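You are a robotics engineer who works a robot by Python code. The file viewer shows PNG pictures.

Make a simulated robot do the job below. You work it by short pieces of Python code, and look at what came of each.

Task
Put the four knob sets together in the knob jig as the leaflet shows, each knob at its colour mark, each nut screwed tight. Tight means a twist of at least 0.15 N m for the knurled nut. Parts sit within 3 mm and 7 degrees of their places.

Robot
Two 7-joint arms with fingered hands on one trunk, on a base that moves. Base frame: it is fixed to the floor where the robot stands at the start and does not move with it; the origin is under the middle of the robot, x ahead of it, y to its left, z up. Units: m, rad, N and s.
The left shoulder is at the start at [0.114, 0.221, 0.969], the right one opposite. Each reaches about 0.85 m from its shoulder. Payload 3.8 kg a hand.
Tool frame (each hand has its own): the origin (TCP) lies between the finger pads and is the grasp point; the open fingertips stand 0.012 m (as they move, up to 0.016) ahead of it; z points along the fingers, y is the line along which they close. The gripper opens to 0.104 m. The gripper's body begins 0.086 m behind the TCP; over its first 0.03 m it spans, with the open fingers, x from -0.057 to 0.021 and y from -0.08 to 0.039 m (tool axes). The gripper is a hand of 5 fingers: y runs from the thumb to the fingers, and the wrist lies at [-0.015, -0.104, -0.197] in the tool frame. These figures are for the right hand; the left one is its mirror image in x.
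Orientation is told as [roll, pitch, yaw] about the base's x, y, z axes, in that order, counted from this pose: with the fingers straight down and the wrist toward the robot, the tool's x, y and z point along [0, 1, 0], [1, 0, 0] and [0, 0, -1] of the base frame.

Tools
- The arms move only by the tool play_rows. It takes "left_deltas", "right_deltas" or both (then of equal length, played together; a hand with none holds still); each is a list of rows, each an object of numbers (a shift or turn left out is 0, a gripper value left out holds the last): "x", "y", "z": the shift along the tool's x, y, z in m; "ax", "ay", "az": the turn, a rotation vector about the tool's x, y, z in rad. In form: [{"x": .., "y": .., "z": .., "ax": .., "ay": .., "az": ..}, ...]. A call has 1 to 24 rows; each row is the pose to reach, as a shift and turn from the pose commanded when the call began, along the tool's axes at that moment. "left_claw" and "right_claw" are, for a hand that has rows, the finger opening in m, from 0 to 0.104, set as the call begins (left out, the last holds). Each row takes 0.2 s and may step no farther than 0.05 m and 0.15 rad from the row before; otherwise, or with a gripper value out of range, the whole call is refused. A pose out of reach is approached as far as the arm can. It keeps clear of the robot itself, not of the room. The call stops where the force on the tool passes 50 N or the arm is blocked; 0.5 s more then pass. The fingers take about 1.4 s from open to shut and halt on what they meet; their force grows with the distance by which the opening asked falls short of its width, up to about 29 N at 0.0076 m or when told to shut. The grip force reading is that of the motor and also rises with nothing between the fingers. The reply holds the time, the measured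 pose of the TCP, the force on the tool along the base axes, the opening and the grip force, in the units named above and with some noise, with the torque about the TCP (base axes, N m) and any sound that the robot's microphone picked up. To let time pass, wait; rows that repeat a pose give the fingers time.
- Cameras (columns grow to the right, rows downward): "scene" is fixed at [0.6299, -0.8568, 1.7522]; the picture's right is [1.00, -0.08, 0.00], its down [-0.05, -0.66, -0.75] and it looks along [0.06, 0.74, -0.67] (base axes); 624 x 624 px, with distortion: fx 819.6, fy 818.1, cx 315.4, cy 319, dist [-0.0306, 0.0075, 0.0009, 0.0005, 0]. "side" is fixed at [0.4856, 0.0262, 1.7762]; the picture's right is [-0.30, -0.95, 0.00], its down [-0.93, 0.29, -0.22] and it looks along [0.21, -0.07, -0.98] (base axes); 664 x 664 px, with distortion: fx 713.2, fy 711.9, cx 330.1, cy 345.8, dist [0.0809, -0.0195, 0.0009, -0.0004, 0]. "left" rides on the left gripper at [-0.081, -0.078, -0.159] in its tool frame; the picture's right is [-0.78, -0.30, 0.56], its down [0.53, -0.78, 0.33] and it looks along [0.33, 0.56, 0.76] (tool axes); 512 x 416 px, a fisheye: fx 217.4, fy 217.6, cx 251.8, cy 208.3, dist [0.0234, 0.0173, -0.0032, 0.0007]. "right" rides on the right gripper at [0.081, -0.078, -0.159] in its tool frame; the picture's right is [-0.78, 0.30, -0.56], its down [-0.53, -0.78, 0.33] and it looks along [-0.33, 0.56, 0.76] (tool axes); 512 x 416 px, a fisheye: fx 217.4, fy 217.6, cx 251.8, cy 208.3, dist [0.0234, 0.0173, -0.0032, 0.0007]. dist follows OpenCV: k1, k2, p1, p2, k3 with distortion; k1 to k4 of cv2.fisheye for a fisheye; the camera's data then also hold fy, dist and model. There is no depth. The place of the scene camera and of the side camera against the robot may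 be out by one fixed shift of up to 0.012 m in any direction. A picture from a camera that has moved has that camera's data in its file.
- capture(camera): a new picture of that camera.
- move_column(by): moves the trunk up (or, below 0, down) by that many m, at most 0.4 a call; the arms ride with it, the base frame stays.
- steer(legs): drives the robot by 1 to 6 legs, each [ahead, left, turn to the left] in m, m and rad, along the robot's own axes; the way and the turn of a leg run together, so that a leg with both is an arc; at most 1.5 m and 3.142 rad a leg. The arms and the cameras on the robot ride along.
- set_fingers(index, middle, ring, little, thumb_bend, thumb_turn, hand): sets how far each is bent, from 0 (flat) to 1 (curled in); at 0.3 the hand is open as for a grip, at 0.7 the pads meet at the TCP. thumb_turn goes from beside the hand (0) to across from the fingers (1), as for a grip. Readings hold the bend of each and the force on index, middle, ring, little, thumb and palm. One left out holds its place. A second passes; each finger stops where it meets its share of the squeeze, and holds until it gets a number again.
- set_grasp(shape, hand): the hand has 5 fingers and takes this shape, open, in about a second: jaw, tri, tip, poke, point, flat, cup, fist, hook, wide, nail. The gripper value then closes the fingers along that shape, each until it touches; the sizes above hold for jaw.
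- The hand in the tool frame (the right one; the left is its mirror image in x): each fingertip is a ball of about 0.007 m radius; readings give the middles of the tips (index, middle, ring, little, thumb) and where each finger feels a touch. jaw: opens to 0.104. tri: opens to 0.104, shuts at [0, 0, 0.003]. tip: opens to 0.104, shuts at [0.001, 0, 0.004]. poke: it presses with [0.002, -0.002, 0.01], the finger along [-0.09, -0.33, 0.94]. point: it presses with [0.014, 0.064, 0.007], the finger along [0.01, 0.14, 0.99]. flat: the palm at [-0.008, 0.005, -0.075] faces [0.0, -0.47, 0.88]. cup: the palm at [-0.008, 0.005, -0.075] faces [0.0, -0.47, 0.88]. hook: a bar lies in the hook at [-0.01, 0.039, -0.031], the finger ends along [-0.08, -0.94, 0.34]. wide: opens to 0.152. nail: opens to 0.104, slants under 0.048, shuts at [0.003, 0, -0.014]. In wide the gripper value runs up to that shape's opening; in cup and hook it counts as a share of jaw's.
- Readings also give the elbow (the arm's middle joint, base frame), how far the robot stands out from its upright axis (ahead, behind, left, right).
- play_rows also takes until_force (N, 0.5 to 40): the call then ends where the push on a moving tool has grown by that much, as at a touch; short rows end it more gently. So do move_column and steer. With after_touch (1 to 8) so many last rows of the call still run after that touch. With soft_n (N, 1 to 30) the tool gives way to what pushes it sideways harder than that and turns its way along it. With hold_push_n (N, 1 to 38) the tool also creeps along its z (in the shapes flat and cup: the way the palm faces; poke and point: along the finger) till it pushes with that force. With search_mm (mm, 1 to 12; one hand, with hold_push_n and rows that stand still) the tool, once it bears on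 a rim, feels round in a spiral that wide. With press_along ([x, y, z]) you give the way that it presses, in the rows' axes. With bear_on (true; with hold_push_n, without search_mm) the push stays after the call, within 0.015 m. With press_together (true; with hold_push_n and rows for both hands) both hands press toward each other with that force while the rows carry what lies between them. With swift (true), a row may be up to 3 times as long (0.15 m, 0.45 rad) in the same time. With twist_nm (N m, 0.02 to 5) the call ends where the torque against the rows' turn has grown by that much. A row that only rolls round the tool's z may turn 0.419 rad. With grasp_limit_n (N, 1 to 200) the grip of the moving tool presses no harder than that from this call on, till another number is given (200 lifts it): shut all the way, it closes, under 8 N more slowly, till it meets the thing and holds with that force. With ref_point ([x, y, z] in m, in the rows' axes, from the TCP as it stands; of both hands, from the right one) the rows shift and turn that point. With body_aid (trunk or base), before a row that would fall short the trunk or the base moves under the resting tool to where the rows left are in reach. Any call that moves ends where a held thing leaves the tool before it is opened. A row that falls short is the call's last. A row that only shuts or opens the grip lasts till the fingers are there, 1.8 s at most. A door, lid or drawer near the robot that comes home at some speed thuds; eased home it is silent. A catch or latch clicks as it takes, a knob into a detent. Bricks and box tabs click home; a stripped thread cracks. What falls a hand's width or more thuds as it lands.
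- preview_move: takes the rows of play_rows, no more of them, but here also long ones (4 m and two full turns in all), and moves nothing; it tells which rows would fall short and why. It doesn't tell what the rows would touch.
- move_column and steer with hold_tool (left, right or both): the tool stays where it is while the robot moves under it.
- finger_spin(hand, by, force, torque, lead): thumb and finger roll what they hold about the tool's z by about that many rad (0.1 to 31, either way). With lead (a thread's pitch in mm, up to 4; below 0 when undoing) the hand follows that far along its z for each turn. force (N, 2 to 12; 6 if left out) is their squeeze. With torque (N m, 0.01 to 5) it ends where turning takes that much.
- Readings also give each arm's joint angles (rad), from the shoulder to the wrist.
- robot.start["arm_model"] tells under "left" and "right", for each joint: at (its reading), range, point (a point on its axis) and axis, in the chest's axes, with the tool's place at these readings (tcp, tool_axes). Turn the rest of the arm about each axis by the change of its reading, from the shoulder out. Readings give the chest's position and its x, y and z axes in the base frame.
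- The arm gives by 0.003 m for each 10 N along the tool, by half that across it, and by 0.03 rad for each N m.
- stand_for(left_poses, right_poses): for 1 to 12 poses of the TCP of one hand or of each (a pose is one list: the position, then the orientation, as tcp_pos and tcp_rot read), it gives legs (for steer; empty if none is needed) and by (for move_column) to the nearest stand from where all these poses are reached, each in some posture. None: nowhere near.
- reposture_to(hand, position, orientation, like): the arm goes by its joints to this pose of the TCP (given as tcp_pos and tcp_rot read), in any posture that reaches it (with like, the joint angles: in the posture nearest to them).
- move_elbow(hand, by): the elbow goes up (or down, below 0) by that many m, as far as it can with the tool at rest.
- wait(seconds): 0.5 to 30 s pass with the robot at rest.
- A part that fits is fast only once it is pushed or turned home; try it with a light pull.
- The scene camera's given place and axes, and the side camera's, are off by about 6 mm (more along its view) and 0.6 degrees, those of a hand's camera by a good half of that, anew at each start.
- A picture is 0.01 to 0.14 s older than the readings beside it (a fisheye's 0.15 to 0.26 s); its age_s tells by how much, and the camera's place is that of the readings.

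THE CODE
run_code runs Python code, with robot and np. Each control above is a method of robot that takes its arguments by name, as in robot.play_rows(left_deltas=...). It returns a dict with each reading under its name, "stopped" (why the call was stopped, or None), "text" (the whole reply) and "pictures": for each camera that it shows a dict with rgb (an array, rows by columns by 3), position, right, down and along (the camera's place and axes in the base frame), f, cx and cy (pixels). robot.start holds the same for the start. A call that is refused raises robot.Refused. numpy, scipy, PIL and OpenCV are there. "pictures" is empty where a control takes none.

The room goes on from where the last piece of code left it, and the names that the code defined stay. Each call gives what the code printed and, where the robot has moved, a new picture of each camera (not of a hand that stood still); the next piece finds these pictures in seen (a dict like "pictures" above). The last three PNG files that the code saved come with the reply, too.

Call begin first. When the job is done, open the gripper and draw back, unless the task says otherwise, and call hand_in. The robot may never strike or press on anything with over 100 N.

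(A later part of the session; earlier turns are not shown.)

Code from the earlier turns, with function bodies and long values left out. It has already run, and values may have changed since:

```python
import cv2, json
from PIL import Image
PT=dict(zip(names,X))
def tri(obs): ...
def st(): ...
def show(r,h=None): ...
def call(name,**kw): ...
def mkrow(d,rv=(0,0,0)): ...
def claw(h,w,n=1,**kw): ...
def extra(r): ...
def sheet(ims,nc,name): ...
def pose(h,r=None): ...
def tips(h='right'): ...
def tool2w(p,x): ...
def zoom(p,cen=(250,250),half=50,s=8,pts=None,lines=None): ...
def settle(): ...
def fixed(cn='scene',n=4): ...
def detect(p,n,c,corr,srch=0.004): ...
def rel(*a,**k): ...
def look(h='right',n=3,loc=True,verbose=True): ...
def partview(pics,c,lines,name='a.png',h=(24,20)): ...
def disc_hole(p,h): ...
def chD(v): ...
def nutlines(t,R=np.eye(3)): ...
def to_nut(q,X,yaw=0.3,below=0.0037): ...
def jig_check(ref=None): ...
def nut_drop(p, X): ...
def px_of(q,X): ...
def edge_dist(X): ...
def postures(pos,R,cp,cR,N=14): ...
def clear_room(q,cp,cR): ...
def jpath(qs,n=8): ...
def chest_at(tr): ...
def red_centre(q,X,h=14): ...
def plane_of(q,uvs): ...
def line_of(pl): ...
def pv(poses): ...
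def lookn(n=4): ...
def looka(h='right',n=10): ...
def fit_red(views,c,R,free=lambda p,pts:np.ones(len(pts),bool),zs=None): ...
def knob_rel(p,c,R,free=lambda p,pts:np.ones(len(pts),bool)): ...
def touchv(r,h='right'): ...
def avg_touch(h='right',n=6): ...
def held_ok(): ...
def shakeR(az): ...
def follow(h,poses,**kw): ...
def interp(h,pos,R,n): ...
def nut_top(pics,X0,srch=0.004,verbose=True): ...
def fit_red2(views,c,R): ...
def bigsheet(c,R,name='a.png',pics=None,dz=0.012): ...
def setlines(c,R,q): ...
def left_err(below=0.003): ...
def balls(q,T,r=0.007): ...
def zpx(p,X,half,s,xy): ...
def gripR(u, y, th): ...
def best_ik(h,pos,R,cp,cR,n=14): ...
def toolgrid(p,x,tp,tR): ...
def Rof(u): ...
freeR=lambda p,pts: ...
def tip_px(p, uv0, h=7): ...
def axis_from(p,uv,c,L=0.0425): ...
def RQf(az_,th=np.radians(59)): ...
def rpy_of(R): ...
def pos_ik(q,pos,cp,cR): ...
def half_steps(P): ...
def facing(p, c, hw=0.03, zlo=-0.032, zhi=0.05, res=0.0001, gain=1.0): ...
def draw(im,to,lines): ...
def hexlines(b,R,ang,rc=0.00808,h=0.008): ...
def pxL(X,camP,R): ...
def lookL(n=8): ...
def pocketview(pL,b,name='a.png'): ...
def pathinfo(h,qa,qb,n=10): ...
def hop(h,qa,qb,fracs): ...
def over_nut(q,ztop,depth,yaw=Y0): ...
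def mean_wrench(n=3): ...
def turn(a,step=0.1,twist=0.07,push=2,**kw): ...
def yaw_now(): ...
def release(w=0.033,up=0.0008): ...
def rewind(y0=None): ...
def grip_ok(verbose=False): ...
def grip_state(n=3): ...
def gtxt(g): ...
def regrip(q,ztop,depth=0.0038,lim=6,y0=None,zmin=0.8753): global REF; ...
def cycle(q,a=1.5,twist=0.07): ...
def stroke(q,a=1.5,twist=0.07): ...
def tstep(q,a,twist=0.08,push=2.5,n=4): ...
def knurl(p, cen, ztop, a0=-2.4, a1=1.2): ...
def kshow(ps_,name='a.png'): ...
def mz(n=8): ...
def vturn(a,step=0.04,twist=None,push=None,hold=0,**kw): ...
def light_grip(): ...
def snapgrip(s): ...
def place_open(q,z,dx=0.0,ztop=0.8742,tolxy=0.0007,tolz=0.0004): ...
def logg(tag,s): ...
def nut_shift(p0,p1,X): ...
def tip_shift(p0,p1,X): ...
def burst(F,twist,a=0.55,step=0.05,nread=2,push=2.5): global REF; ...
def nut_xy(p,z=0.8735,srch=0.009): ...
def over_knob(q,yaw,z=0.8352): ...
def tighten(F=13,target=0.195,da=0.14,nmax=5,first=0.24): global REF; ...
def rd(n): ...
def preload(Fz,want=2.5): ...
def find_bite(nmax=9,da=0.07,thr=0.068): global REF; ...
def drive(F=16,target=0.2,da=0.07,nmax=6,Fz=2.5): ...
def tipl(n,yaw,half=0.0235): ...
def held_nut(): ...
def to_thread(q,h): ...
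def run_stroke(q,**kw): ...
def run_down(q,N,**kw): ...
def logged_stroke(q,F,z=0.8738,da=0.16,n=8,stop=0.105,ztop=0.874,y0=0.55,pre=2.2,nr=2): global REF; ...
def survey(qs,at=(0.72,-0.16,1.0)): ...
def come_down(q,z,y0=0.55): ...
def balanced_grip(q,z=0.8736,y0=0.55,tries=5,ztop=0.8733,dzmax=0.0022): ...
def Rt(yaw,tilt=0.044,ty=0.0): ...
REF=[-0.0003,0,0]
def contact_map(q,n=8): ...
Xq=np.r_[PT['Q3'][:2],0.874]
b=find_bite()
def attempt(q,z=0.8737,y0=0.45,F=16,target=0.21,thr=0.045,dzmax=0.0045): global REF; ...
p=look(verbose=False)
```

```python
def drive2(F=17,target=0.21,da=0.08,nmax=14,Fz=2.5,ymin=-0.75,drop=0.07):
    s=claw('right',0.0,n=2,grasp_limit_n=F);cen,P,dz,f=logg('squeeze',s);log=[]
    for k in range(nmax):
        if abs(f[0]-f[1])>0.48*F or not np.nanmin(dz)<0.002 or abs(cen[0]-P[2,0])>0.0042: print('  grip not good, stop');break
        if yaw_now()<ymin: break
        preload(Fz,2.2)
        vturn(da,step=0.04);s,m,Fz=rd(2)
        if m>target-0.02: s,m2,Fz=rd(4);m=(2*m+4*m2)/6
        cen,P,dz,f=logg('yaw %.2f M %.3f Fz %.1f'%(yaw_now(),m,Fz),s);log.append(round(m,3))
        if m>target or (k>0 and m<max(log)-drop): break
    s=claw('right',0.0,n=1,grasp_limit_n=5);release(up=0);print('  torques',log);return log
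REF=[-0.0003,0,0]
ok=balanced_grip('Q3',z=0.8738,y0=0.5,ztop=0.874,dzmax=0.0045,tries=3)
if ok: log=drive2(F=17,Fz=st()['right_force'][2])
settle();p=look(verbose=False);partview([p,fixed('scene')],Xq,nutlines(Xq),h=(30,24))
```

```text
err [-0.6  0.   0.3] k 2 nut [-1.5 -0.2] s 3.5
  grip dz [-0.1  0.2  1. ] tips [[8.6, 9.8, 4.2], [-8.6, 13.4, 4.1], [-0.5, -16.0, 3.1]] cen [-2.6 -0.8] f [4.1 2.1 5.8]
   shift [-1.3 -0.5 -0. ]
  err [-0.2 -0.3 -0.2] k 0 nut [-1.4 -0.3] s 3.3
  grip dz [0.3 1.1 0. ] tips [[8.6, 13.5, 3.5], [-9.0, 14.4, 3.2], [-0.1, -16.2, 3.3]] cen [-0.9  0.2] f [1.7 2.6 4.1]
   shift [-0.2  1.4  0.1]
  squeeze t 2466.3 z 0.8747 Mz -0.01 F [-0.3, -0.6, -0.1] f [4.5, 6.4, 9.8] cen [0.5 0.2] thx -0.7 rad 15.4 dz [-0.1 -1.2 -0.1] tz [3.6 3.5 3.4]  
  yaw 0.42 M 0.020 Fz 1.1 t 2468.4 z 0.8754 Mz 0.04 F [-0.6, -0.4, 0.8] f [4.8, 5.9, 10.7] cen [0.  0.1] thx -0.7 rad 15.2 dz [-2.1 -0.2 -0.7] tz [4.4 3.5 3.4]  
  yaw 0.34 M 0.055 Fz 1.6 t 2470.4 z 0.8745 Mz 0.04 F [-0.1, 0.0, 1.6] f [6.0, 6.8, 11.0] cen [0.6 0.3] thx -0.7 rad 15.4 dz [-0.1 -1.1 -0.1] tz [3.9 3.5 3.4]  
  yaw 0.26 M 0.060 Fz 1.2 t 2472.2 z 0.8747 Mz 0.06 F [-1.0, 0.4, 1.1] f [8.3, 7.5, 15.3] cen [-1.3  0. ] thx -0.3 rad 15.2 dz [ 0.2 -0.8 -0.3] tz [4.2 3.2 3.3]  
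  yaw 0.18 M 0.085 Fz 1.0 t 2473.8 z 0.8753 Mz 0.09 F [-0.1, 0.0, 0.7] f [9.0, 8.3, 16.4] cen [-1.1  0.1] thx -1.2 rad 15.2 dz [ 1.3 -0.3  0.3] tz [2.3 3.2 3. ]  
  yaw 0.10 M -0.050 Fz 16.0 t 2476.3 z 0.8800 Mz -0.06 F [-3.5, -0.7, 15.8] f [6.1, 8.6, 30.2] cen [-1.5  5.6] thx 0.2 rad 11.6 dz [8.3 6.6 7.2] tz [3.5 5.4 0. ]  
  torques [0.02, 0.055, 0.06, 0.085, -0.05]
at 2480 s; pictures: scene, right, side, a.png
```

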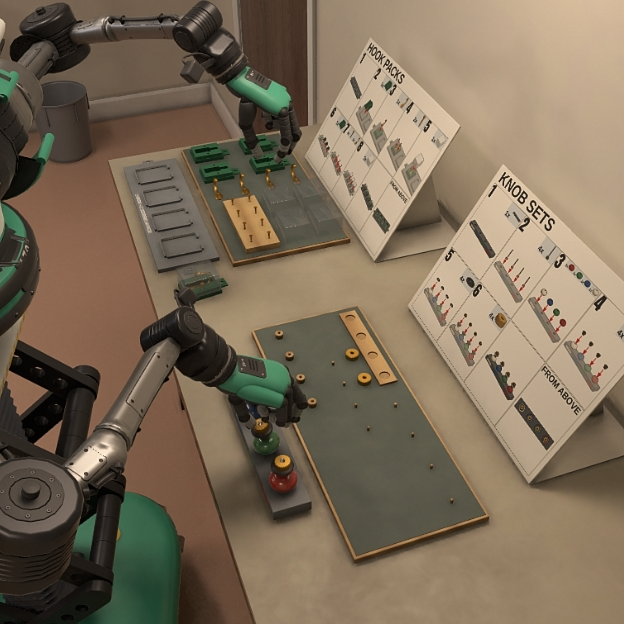

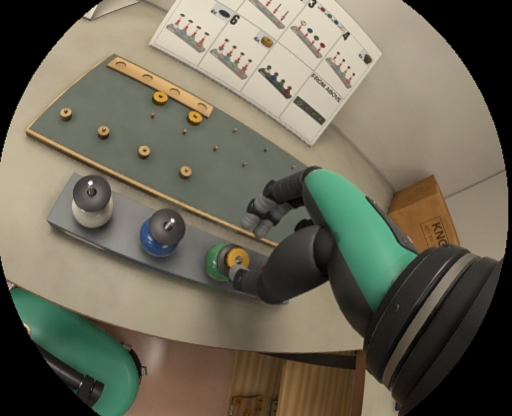

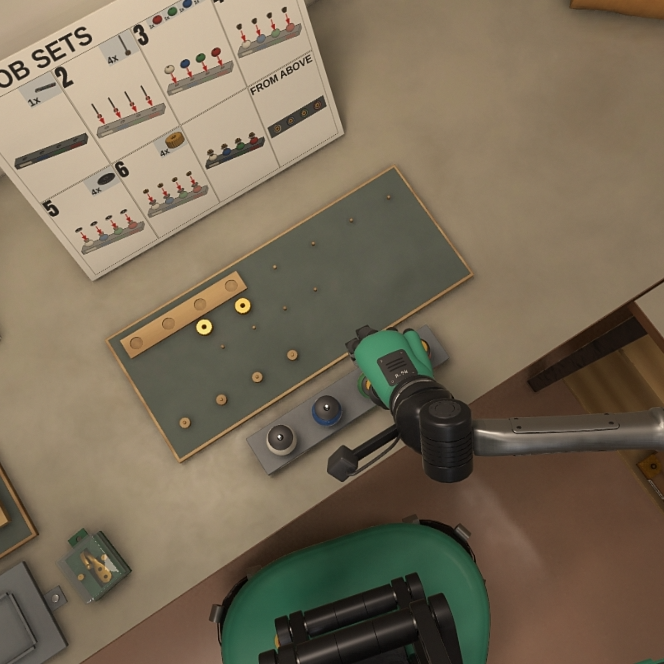

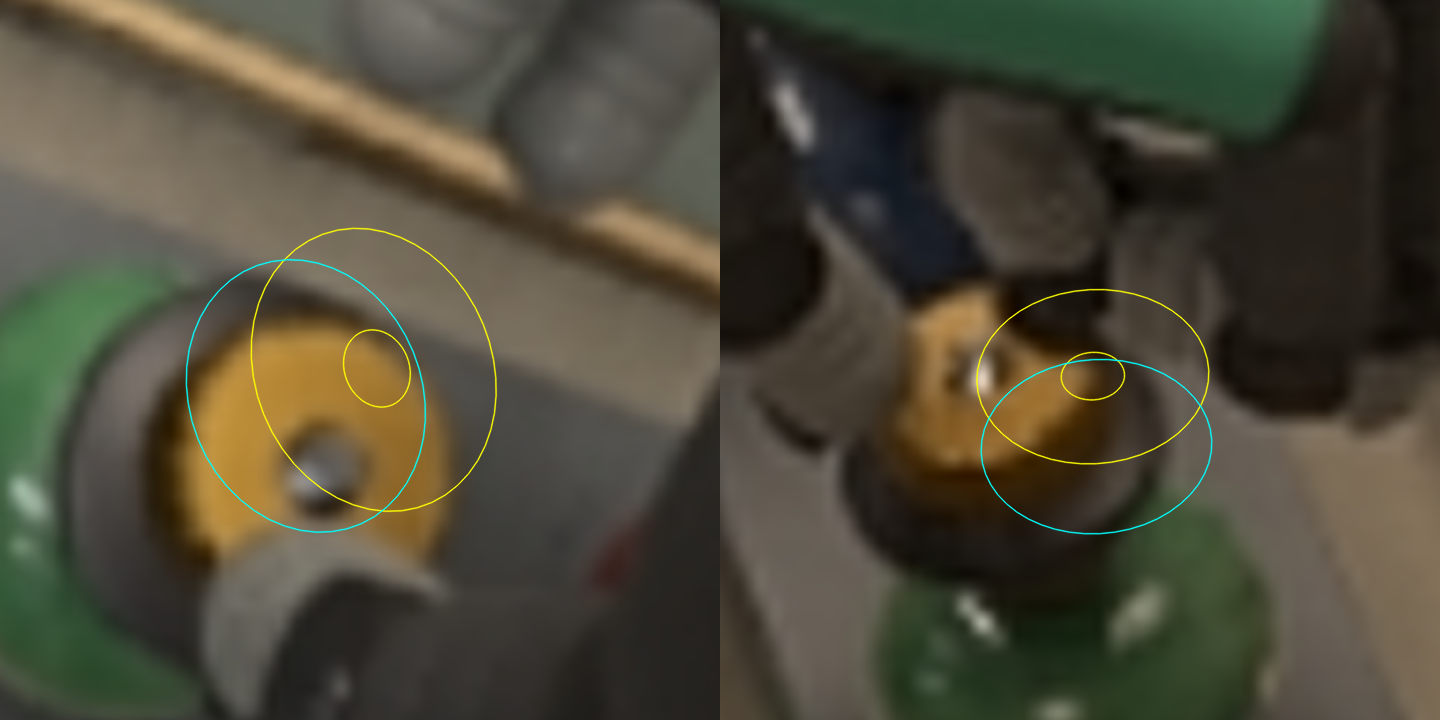

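```python
s=settle();show(s,'right');print(touchv(s),tips());print(extra(s))
p=look(n=4,verbose=False);ps=fixed('scene',8)
Xg=np.r_[PT['Q3'][:2]+[-0.009,0],0.8745]
uvR=tip_px(p,px_of(p,Xg+[0,0,.003]),5);uvS=tip_px(ps,px_of(ps,Xg+[0,0,.003]),4)
Xt=tri([(p,uvR,p['corr']),(ps,uvS,ps['corr'])]);print('bolt tip',np.round(Xt,4),np.round((Xt[:2]-PT['Q3'][:2])*1e3,1))
print('balls',np.round(tool2w(p,tips()[[0,1,4]]),4))
partview([p,ps],np.r_[PT['Q3'][:2],0.85],[(np.array([np.r_[PT['Q3'][:2],0.82],np.r_[PT['Q3'][:2],0.877]]),(255,255,0))],h=(60,45))
```

```text
t=2480.9 stopped=None
 right pos [ 0.6193 -0.0695  0.8828] rot [ 0.003 -0.041  0.102] F [0.2, 0.6, -0.1] M [0.01, -0.01, 0.02] w 0.0343 gf 0.1 ff [0.0, 0.0, 0.0, 0.0, 0.1, 0.1] q [ 1.41  0.99 -1.64  2.28 -2.56  1.24 -1.77]
None [[ 0.0078  0.0228  0.0043]
 [-0.0081  0.0228  0.0037]
 [-0.0251 -0.0068 -0.055 ]
 [-0.0359 -0.0071 -0.0612]
 [-0.0004 -0.0248  0.0038]]
[]
bolt tip [ 0.6075 -0.0708  0.8734] [-10.6   1.3]
balls [[ 0.6397 -0.0586  0.8783]
 [ 0.6413 -0.0745  0.8789]
 [ 0.5932 -0.0716  0.8768]]
at 2481 s; pictures: scene, side, a.png
```

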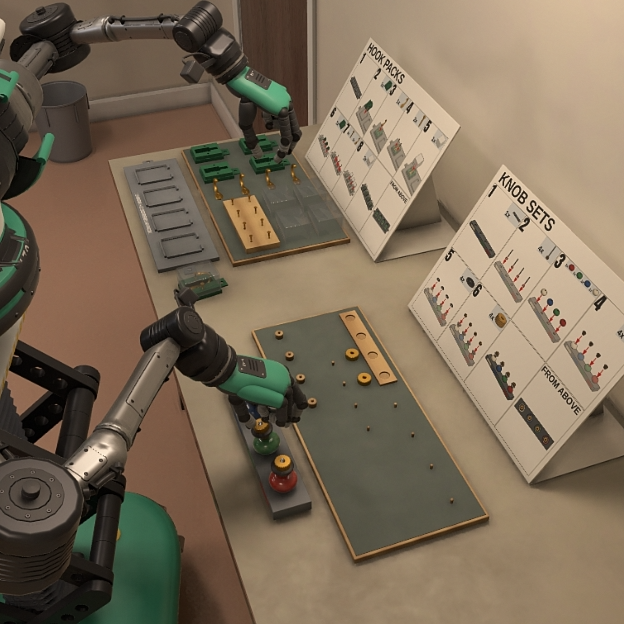

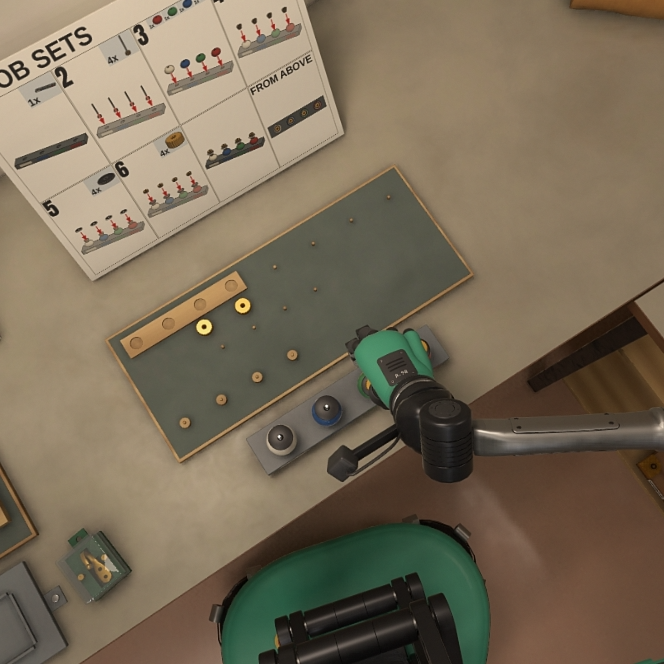

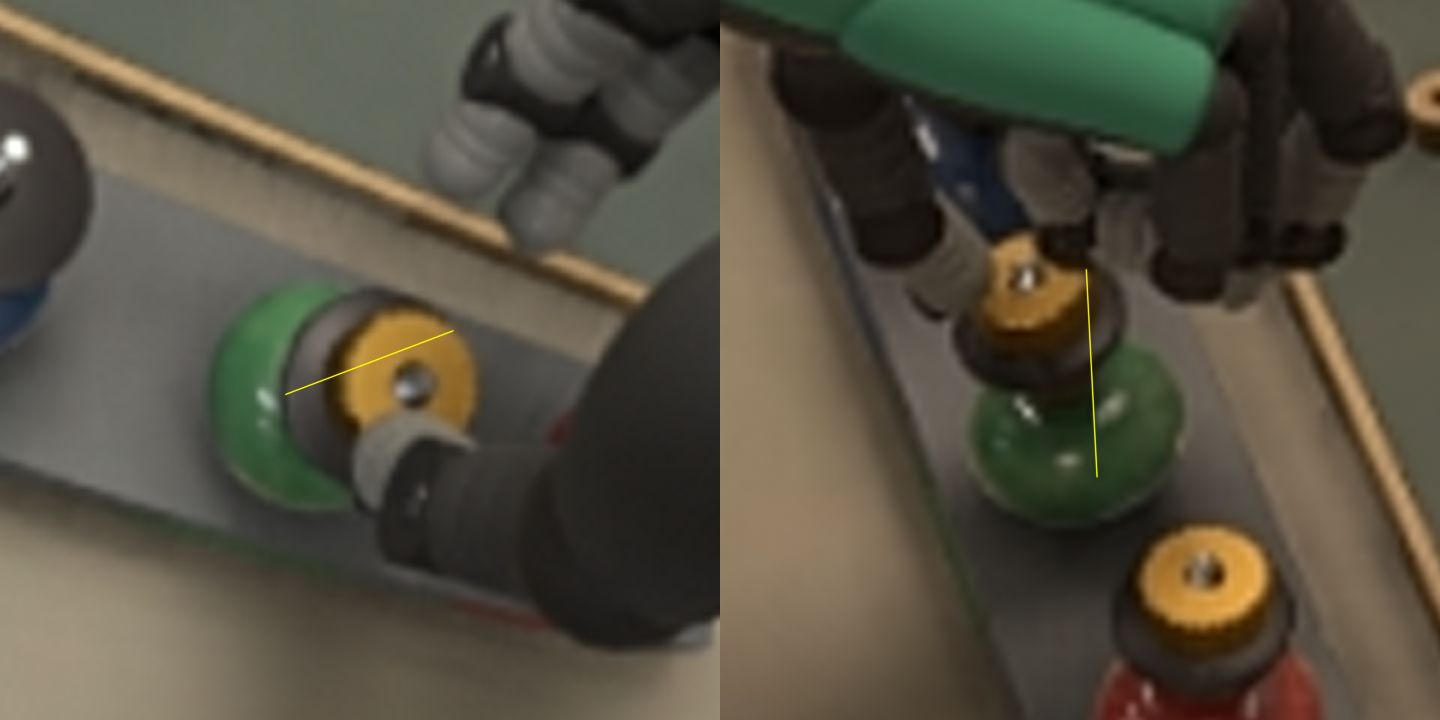

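```python
def lean(q,guess):
    p=look(n=3,verbose=False);ps=fixed('scene',6)
    Xg=np.r_[PT[q][:2]+guess,0.8745]
    X=nut_top([p,ps],Xg,verbose=False);print('nut top',np.round((X[:2]-PT[q][:2])*1e3,1),'%.4f'%X[2]);return p,ps,X
r=rel('right',[0.005,-0.0005,0],n=10,until_force=2);print(r['stopped'],r['right_force'],r['right_finger forces']);settle()
p,ps,X=lean('Q3',np.array([-0.004,0.0005]))
partview([p,ps],np.r_[PT['Q3'][:2],0.85],nutlines(np.r_[PT['Q3'][:2],0.874]),h=(60,45))
```

```text
stopped in row 2 (right hand): the force on the tool changed by as much as was asked; the commanded pose now lies on the row's line, as far along as the tool got [0.3, -0.4, 0.1] [0.0, 0.0, 0.0, 0.0, 0.1, 0.0]
nut top [-0.4 -0.2] 0.8732
at 2482 s; pictures: scene, side, a.png
```

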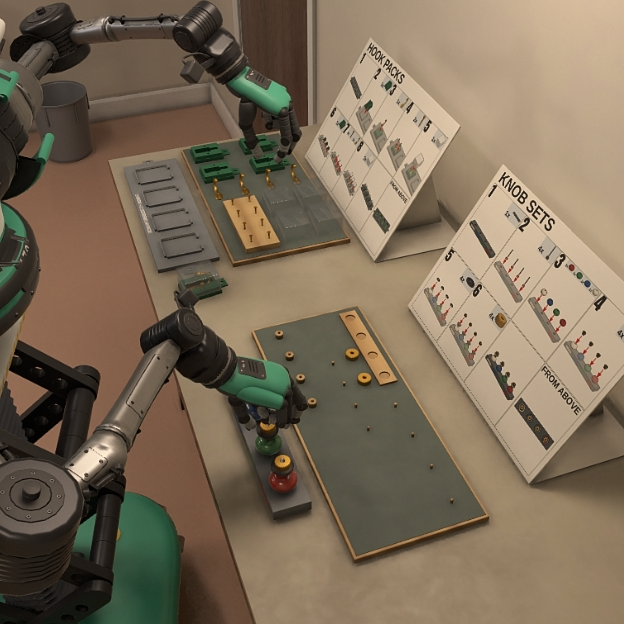

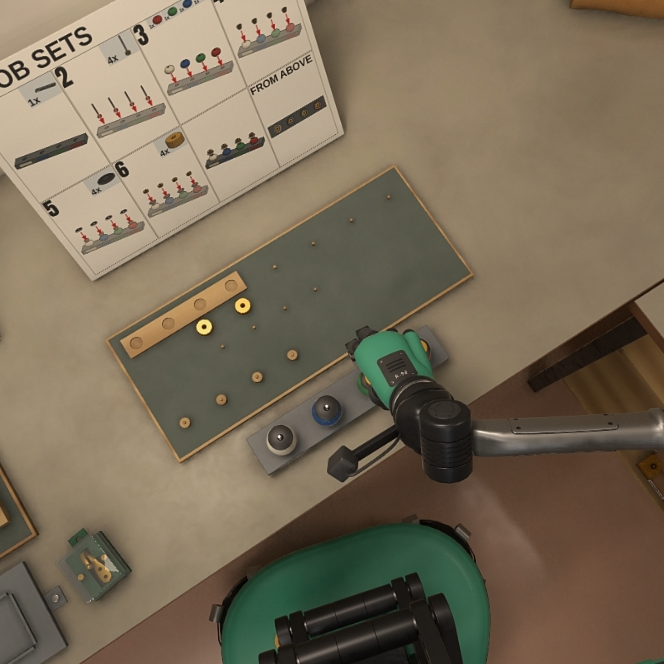

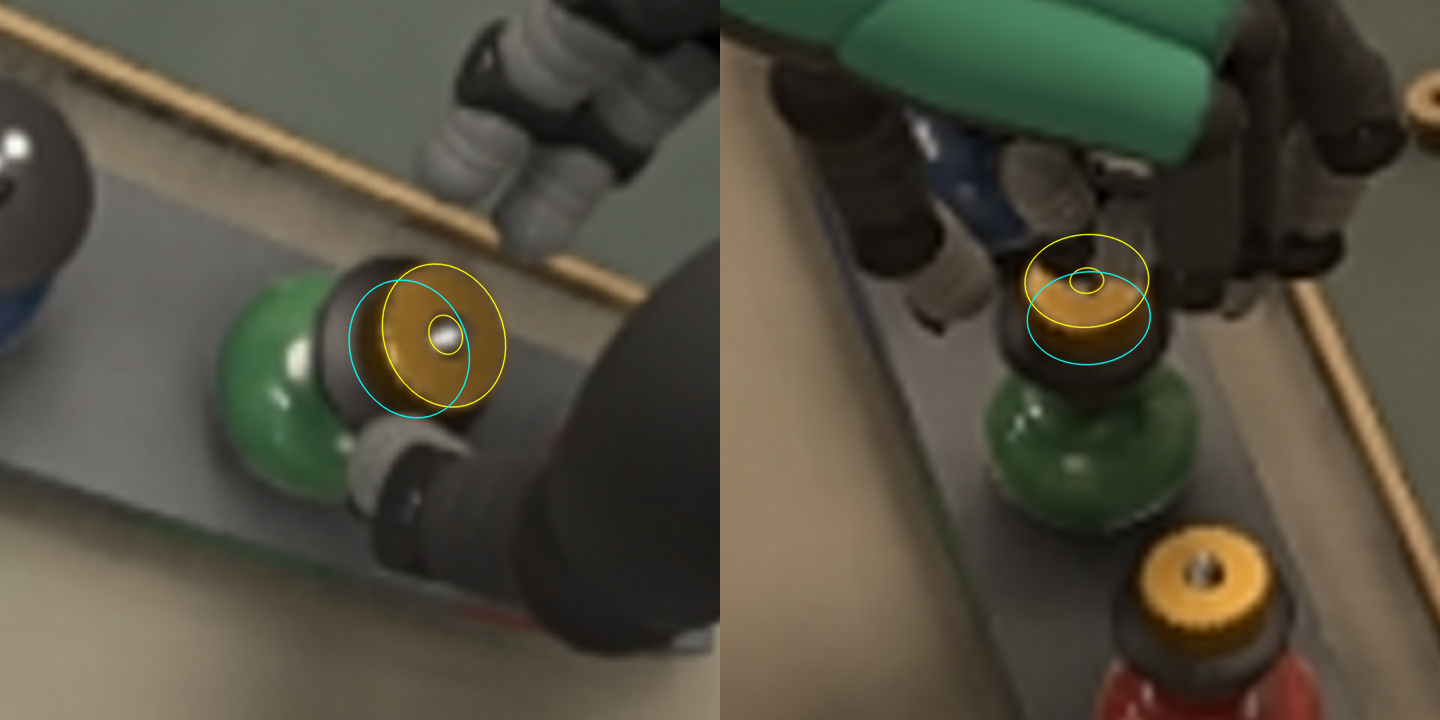

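```python
def unroll(p,c,r=0.011,a0=-3.2,a1=0.0,z0=0.877,z1=0.861,da=0.004,dz=0.0001):
    a=np.arange(a0,a1,da);zs=np.arange(z0,z1,-dz)
    P=np.stack([c[0]+r*np.cos(a)[None,:]+0*zs[:,None],c[1]+r*np.sin(a)[None,:]+0*zs[:,None],zs[:,None]+0*a[None,:]],-1)
    uv=px_of(p,P).astype(np.float32);return cv2.remap(p['f32'],uv[...,0],uv[...,1],cv2.INTER_CUBIC),a,zs
ps=fixed('scene',24);pr=look(n=12,verbose=False)
ims=[]
for p,q,a0 in [(ps,'Q3',-3.15),(ps,'Q4',-3.15),(pr,'Q3',0.6)]:
    k,a,zs=unroll(p,PT[q],a0=a0,a1=a0+3.2);g=k[...,0]+k[...,1];g=g-cv2.GaussianBlur(g,(0,0),sigmaX=30,sigmaY=0.1);g=np.clip(128+g*6,0,255)
    ims.append(np.hstack([np.clip(k*1.6,0,255),np.dstack([g]*3)])[:160,:1600])
Image.fromarray(np.vstack(ims).astype(np.uint8)).save('a.png')
sheet([zoom(ps,px_of(ps,np.r_[PT['Q4'][:2],0.868]),16,24),zoom(pr,px_of(pr,np.r_[PT['Q3'][:2],0.868]),16,24)],2,'b.png')
```

```text
at 2482 s; pictures: a.png, b.png
```

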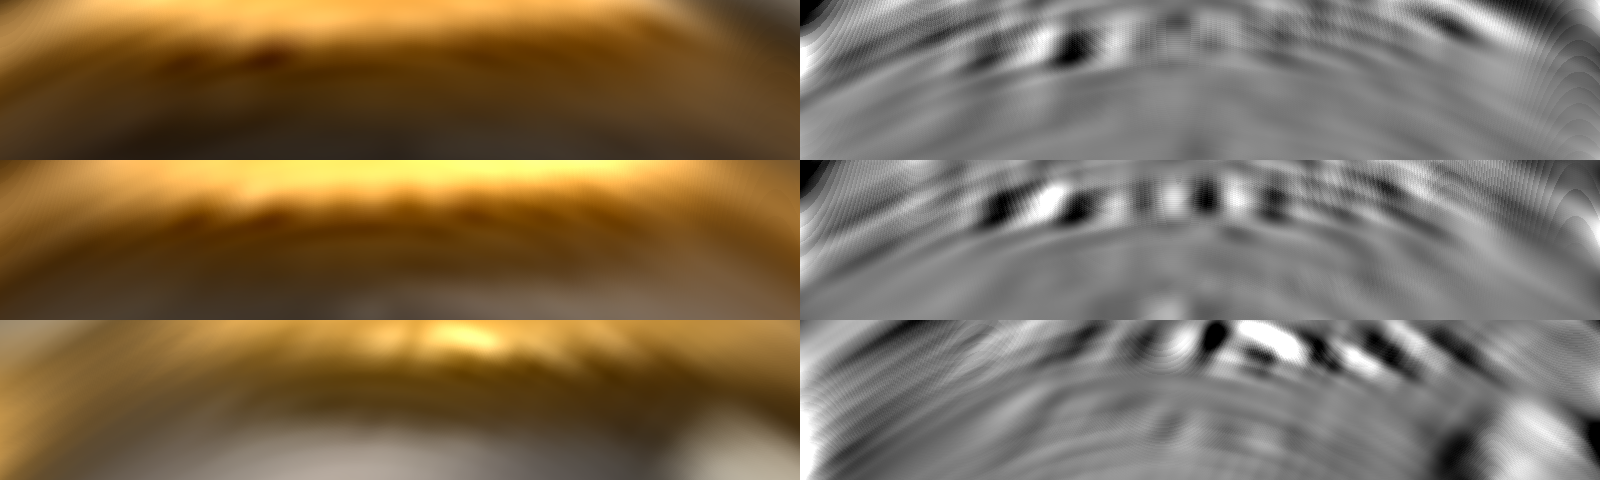

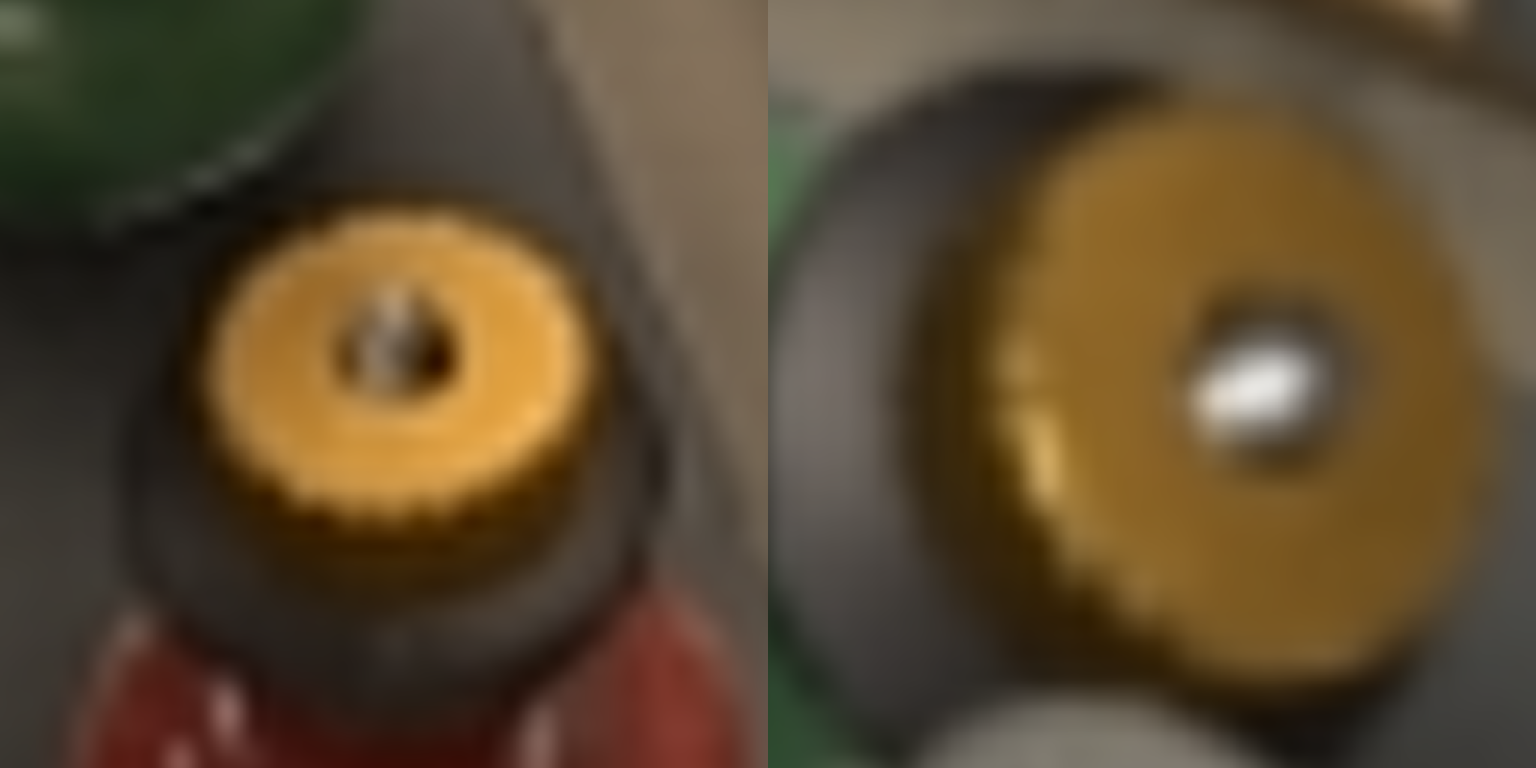

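```python
def logz(tag,n=2):
    T=[];P=[];f=[];M=[];F=[];Z=[];W=[]
    for i in range(n):
        s=settle();t=touchv(s);T.append(t if t is not None else np.full((6,3),np.nan));P.append(s['right_fingertips']);f.append(s['right_finger forces']);M.append(s['right_moment'][2]);F.append(s['right_force']);Z.append(s['right_tcp_pos'][2]);W.append(s['right_width'])
    T=np.mean([t[:5] for t in T],0)[[0,1,4]];P=np.mean(P,0)[[0,1,4]];f=np.mean(f,0)[[0,1,4]];F=np.mean(F,0);tp,R=pose('right')
    A=2*(P[1:,:2]-P[0,:2]);cen=np.linalg.solve(A,(P[1:,:2]**2).sum(1)-(P[0,:2]**2).sum());z=np.mean(Z)
    o=dict(M=float(np.mean(M)),F=F,f=f,cen=cen,P=P,dz=(T-P)[:,2],bz=z+P@R[2],tzw=z+T@R[2],w=float(np.mean(W)),yaw=float(np.arctan2(R[1,1],R[0,1])),rad=float(np.linalg.norm(P[0,:2]-cen)),z=z,Ft=R.T@F)
    print('  %s yaw %.2f M %.3f Fz %.1f Fxy %s z %.1f w %.1f f %s cen %s thx %.1f rad %.1f ball %s touch %s'%(tag,o['yaw'],o['M'],F[2],np.round(o['Ft'][:2],1),z*1e3-870,o['w']*1e3,np.round(f,1),np.round(cen*1e3,1),P[2,0]*1e3,o['rad']*1e3,np.round(o['bz']*1e3-870,1),np.round(o['tzw']*1e3-870,1)))
    return o
r=rel('right',[0,0,0.012],n=4,until_force=3)
come_down('Q3',0.8735,y0=0.45)
p0=place_open('Q3',0.8735,0,0.874)
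for w in [0.022,0.0185,0.015]:
    claw('right',w,n=3,grasp_limit_n=12);o=logz('ask %.1f'%(w*1e3))
```

```text
err [ 0.6 -0.1 -0.1] k 0 nut [-1.2 -0.2] s 3.4
  ask 22.0 yaw 0.45 M -0.020 Fz 0.9 Fxy [-0.1  0.1] z 4.6 w 20.3 f [0.2 0.9 1. ] cen [1.9 0.8] thx 0.3 rad 17.6 ball [1.3 1.5 1.2] touch [nan 2.3 0.7]
  ask 18.5 yaw 0.45 M 0.010 Fz 0.8 Fxy [-0.1  0.5] z 4.8 w 18.1 f [0.  1.6 0.6] cen [0.6 0.4] thx -0.2 rad 17.4 ball [1.4 0.8 0.8] touch [ nan -1.3  0.8]
  ask 15.0 yaw 0.45 M 0.000 Fz 0.4 Fxy [-0.3 -0.3] z 4.6 w 16.6 f [2.4 4.7 6.2] cen [1.  1.3] thx 0.7 rad 16.1 ball [1.5 1.1 1.9] touch [1.8 0.2 1.3]
at 2497 s; pictures: scene, right, side
```

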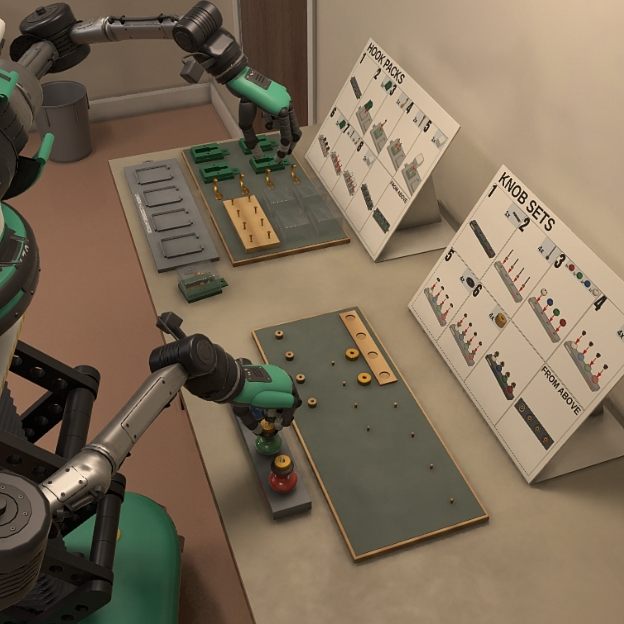

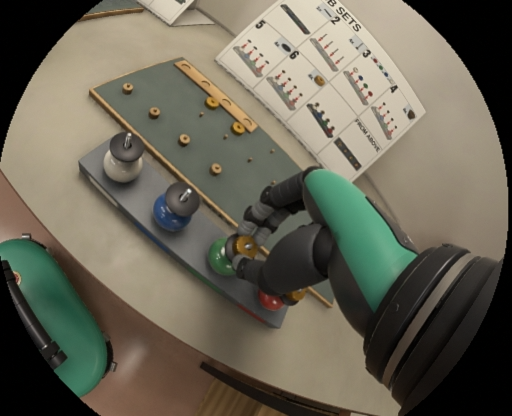

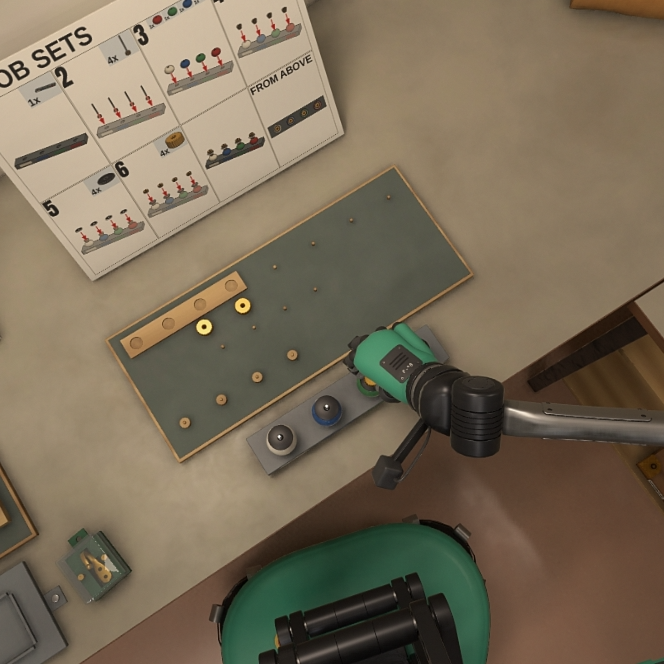

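```python
def bad(o,F):
    if not np.isfinite(o['dz']).all(): return 'lost touch'
    if o['F'][2]>8: return 'Fz'
    if o['dz'].min()>0.0025: return 'all on tips'
    if abs(o['cen'][0]-o['P'][2,0])>0.0042: return 'sideways'
    if abs(o['f'][0]-o['f'][1])>0.5*F: return 'unbalanced'
    return None
def pdrive(ask,F=20,target=0.22,da=0.07,nmax=12,ymin=-0.7,zmax=0.8748,drop=0.08):
    global REF;REF=[-0.0003,0,0]
    if ask: claw('right',ask,n=2,grasp_limit_n=F)
    o=logz('squeeze',1);log=[]
    for k in range(nmax):
        b=bad(o,o['f'][2])
        if b: print('  stop:',b);break
        if o['yaw']<ymin: break
        dz=0.0
        if o['z']>zmax and o['F'][2]<4.5: dz=min(0.0008,o['z']-zmax+0.0003)
        ax=pose('right')[1].T@np.array([0,0,-1.]);rows=[mkrow(ax*dz*(i+1)/2,ax*da*(i+1)/2) for i in range(2)]
        r=call('play_rows',right_deltas=rows,ref_point=[REF[0],REF[1],0.0035]);o=logz('dz %.1f'%(dz*1e3),2);m=o['M']
        if m>target-0.02 and not bad(o,o['f'][2]): o=logz('hold',4);m=(2*m+4*o['M'])/6
        log.append(round(m,3))
        if m>target or (k>0 and m<max(log)-drop): break
    print('  torques',log);return log,o
log,o=pdrive(0.011,nmax=8)
if bad(o,o['f'][2]): claw('right',0.0,n=1,grasp_limit_n=4);release(up=0)
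```

```text
squeeze yaw 0.45 M 0.000 Fz -0.5 Fxy [-1.2  0.3] z 4.4 w 15.6 f [ 6.1  6.5 13.5] cen [0.3 2.3] thx -0.9 rad 15.3 ball [0.7 1.  1.2] touch [1.6 2.6 1.5]
  dz 0.0 yaw 0.37 M 0.010 Fz 1.1 Fxy [-0.  -0.4] z 4.3 w 15.2 f [ 6.   8.1 14.2] cen [0.5 1.9] thx 0.2 rad 15.2 ball [1.7 1.3 2.1] touch [2.3 1.2 1.2]
  dz 0.0 yaw 0.31 M -0.025 Fz 1.1 Fxy [ 0.4 -0.3] z 3.5 w 15.7 f [ 7.1 10.2 16.2] cen [0.4 1.8] thx -0.1 rad 15.2 ball [0.2 1.1 1.3] touch [1.  0.1 0.7]
  dz 0.0 yaw 0.24 M 0.015 Fz -0.1 Fxy [-0.4 -1.1] z 3.9 w 15.5 f [ 6.8 10.9 15.6] cen [1.4 1.7] thx 0.3 rad 15.2 ball [0.9 1.1 1.6] touch [ 1.1 -0.3  0.7]
  dz 0.0 yaw 0.17 M 0.070 Fz 0.4 Fxy [-0.2 -0.5] z 4.6 w 15.7 f [ 6.9 11.1 17.1] cen [0.4 1.8] thx 0.2 rad 14.5 ball [2.7 1.7 2.2] touch [2.  1.3 1.1]
  dz 0.0 yaw 0.10 M -0.020 Fz 8.9 Fxy [-1.3 -1.2] z 10.0 w 12.9 f [ 3.   6.4 15. ] cen [-0.7  4.1] thx 1.6 rad 11.9 ball [7.7 6.7 9.2] touch [ 0.2 -0.5  3.9]
  torques [0.01, -0.025, 0.015, 0.07, -0.02]
at 2512 s; pictures: scene, right, side
```

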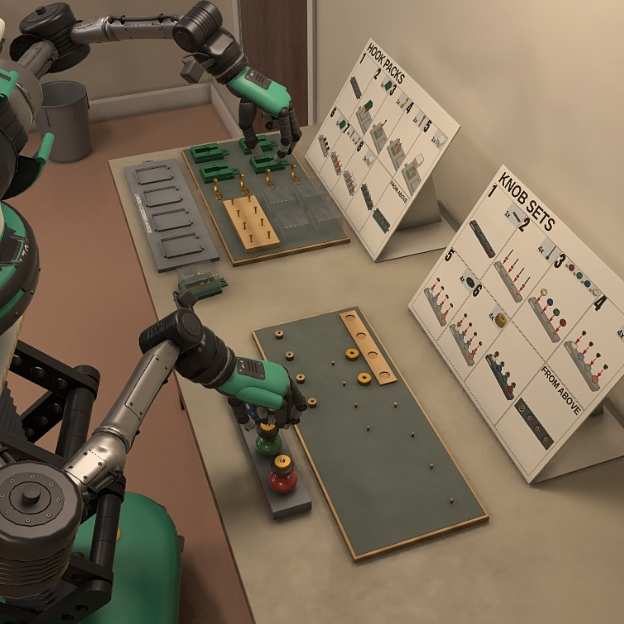

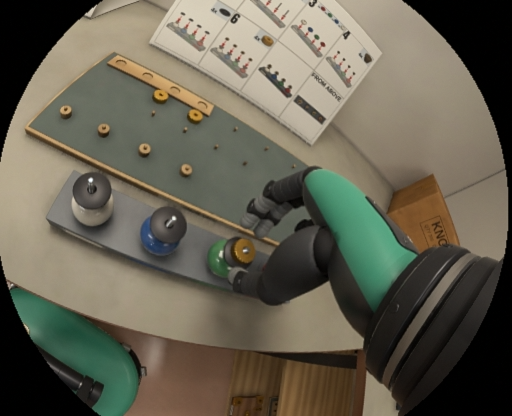

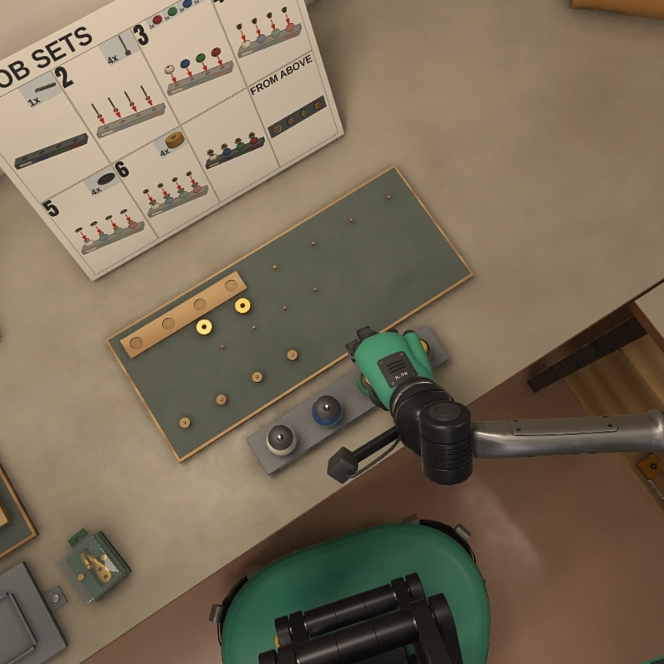

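```python
s=settle();show(s,'right')
p,ps,X=lean('Q3',np.array([0.0,0.0]))
r=rel('right',[0,0,0.012],n=4,until_force=3)
vturn(yaw_now()-0.45,step=0.12);settle()
for k in range(12):
    r=vturn(0.07,step=0.035);t1=r['time_s'];z1=r['right_tcp_pos'][2];s=settle();tp,R=pose('right')
    print('%.2f'%yaw_now(),'t %.1f'%t1,'z %.4f %.4f cam %.4f'%(z1,s['right_tcp_pos'][2],tp[2]),np.round(tp[:2],4),'q',np.round(s['right_joint angles'],2),'chest',s['chest position'],'M',s['right_moment'][2],[l for l in extra(r)])
```

```text
t=2512.1 stopped=None
 right pos [ 0.6176 -0.0687  0.8798] rot [-0.001 -0.046  0.102] F [-0.3, -0.5, 0.3] M [-0.01, -0.02, 0.03] w 0.0332 gf 0.1 ff [0.0, 0.1, 0.1, 0.0, 0.0, 0.0] q [ 1.37  0.99 -1.62  2.28 -2.58  1.25 -1.77]
nut top [-0.3 -0.4] 0.8728
0.38 t 2515.7 z 0.8873 0.8871 cam 0.8845 [ 0.6169 -0.0708] q [ 1.4   1.09 -1.62  2.27 -2.45  1.   -2.1 ] chest [0.1818, 0.0464, 1.1816] M -0.04 ["right joints allow a turn about the tool's z of: [5.585, -0.524]"]
0.31 t 2516.9 z 0.8887 0.8883 cam 0.8862 [ 0.6158 -0.0695] q [ 1.39  1.07 -1.61  2.28 -2.48  1.06 -2.02] chest [0.1818, 0.0464, 1.1816] M -0.01 ["right joints allow a turn about the tool's z of: [5.411, -0.524]"]
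0.24 t 2518.1 z 0.8865 0.8865 cam 0.8854 [ 0.6144 -0.0705] q [ 1.38  1.04 -1.61  2.29 -2.52  1.14 -1.94] chest [0.1818, 0.0464, 1.1816] M 0.01 ["right joints allow a turn about the tool's z of: [5.411, -0.698]"]
0.17 t 2519.4 z 0.8864 0.8864 cam 0.8843 [ 0.6163 -0.0697] q [ 1.37  1.02 -1.6   2.29 -2.54  1.21 -1.86] chest [0.1818, 0.0464, 1.1816] M 0.0 ["right joints allow a turn about the tool's z of: [5.236, -0.698]"]
0.10 t 2520.7 z 0.8869 0.8866 cam 0.8851 [ 0.6163 -0.0696] q [ 1.36  1.   -1.6   2.3  -2.57  1.27 -1.78] chest [0.1818, 0.0464, 1.1816] M -0.01 ["right joints allow a turn about the tool's z of: [5.236, -0.873]"]
0.03 t 2521.8 z 0.8868 0.8867 cam 0.8854 [ 0.6166 -0.0693] q [ 1.36  0.97 -1.59  2.29 -2.58  1.33 -1.72] chest [0.1818, 0.0464, 1.1816] M 0.03 ["right joints allow a turn about the tool's z of: [5.236, -0.873]"]
-0.04 t 2523.0 z 0.8871 0.8871 cam 0.8862 [ 0.6174 -0.0696] q [ 1.35  0.94 -1.58  2.29 -2.59  1.4  -1.65] chest [0.1818, 0.0464, 1.1816] M 0.01 ["right joints allow a turn about the tool's z of: [5.061, -0.873]"]
-0.11 t 2524.3 z 0.8864 0.8864 cam 0.8849 [ 0.6163 -0.0717] q [ 1.34  0.91 -1.58  2.28 -2.6   1.46 -1.59] chest [0.1818, 0.0464, 1.1816] M -0.04 ["right joints allow a turn about the tool's z of: [5.061, -1.047]"]
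-0.19 t 2525.7 z 0.8865 0.8866 cam 0.8863 [ 0.6171 -0.0702] q [ 1.34  0.88 -1.57  2.26 -2.6   1.52 -1.53] chest [0.1818, 0.0463, 1.1816] M 0.01 ["right joints allow a turn about the tool's z of: [4.887, -1.047]"]
-0.25 t 2527.0 z 0.8865 0.8870 cam 0.8863 [ 0.616  -0.0699] q [ 1.33  0.85 -1.56  2.26 -2.6   1.58 -1.47] chest [0.1818, 0.0464, 1.1816] M -0.02 ["right joints allow a turn about the tool's z of: [4.887, -1.222]"]
-0.32 t 2528.1 z 0.8866 0.8865 cam 0.8861 [ 0.617  -0.0701] q [ 1.33  0.82 -1.56  2.24 -2.59  1.64 -1.41] chest [0.1818, 0.0464, 1.1816] M -0.03 ["right joints allow a turn about the tool's z of: [4.887, -1.222]"]
-0.40 t 2529.3 z 0.8871 0.8870 cam 0.8856 [ 0.6155 -0.0697] q [ 1.32  0.79 -1.55  2.22 -2.59  1.7  -1.35] chest [0.1819, 0.0464, 1.1816] M 0.0 ["right joints allow a turn about the tool's z of: [4.712, -1.222]"]
at 2530 s; pictures: scene, right, side
```

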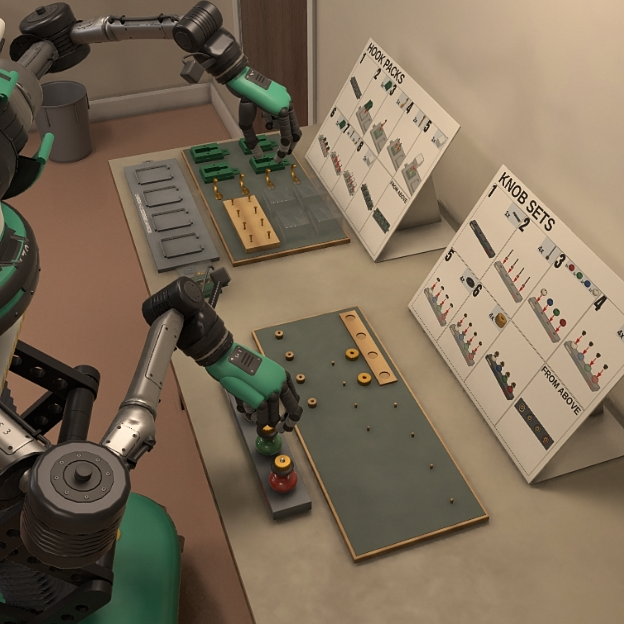

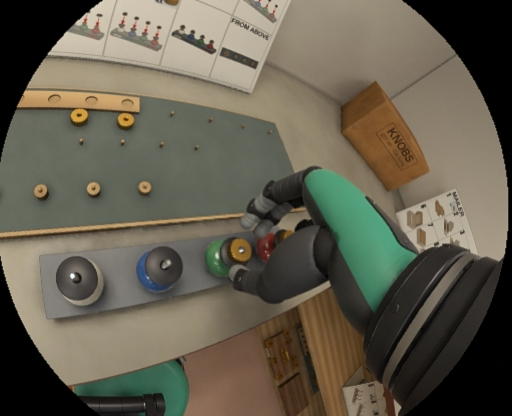

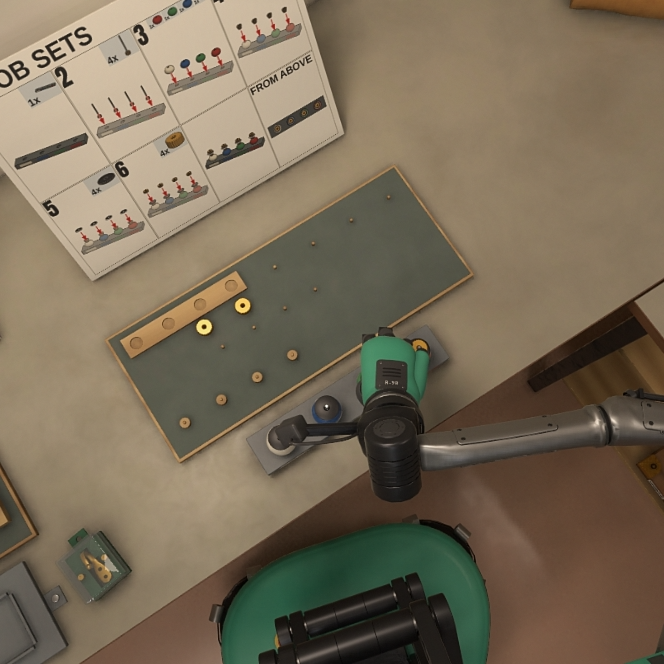

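```python
r=rel('right',[0,0,0.01],n=2)
come_down('Q3',0.8738,y0=0.5)
p0=place_open('Q3',0.8738,0,0.874)
claw('right',0.0205,n=3,grasp_limit_n=12);o=logz('ask 20.5')
for k in range(7):
    rel('right',[0,0,-0.0007],n=1,hold=1);o=logz('down')
    if o['F'][2]>5.5: break
print(np.round((touchv(st())[[0,1,4]]-tips()[[0,1,4]])*1e3,1))
p=look(n=4,verbose=False);partview([p,fixed('scene',8)],Xq,[],h=(36,30))
```

```text
err [-0.4 -0.4 -0.1] k 1 nut [-1.2 -0.2] s 3.5
  ask 20.5 yaw 0.50 M 0.010 Fz 0.9 Fxy [-0.1  0.3] z 4.7 w 18.3 f [0.  0.6 0.5] cen [-0.4  0. ] thx 0.5 rad 18.3 ball [1.2 1.4 1.1] touch [nan 1.6 nan]
  down yaw 0.50 M 0.010 Fz 0.9 Fxy [ 0. -0.] z 4.5 w 19.1 f [0.  1.  0.6] cen [-0.6  0.5] thx 0.1 rad 18.0 ball [1.  1.3 0.7] touch [ nan -3.8  0.8]
  down yaw 0.50 M -0.010 Fz 2.1 Fxy [0.  0.7] z 4.0 w 19.2 f [0.  2.3 1. ] cen [-0.6  0.5] thx 0.1 rad 18.0 ball [0.5 0.7 0.2] touch [ nan -5.8  0.7]
  down yaw 0.50 M 0.005 Fz 2.4 Fxy [0.  0.2] z 4.0 w 19.3 f [0.1 2.3 1. ] cen [-0.6  0.5] thx 0.1 rad 18.0 ball [0.5 0.7 0.2] touch [ nan -6.4  0.5]
  down yaw 0.50 M 0.020 Fz 3.6 Fxy [0.5 0.7] z 5.2 w 19.3 f [0.  2.8 1.1] cen [-0.6  0.5] thx 0.1 rad 18.0 ball [1.7 2.  1.4] touch [ nan -5.7  0.6]
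  down yaw 0.50 M 0.020 Fz 2.6 Fxy [ 0.  -0.5] z 2.7 w 19.3 f [0.  1.4 2.7] cen [-0.3  0.4] thx 0.1 rad 17.9 ball [-0.8 -1.8 -1.1] touch [ nan -9.  -4.4]
  down yaw 0.50 M -0.035 Fz 3.5 Fxy [ 0.1 -0.1] z 2.5 w 19.4 f [0.  1.4 3. ] cen [-0.3  0.4] thx 0.1 rad 17.9 ball [-1.  -2.  -1.3] touch [ nan -8.6 -5.2]
  down yaw 0.50 M 0.005 Fz 5.1 Fxy [-0.2  0.4] z 2.5 w 19.4 f [0.  2.  4.1] cen [-0.3  0.6] thx 0.1 rad 17.8 ball [-1.  -1.9 -1. ] touch [ nan -8.  -5.2]
[[ nan  nan  nan]
 [ 2.6 -3.   6.5]
 [ 0.4  2.8  4.6]]
at 2552 s; pictures: scene, right, side, a.png
```

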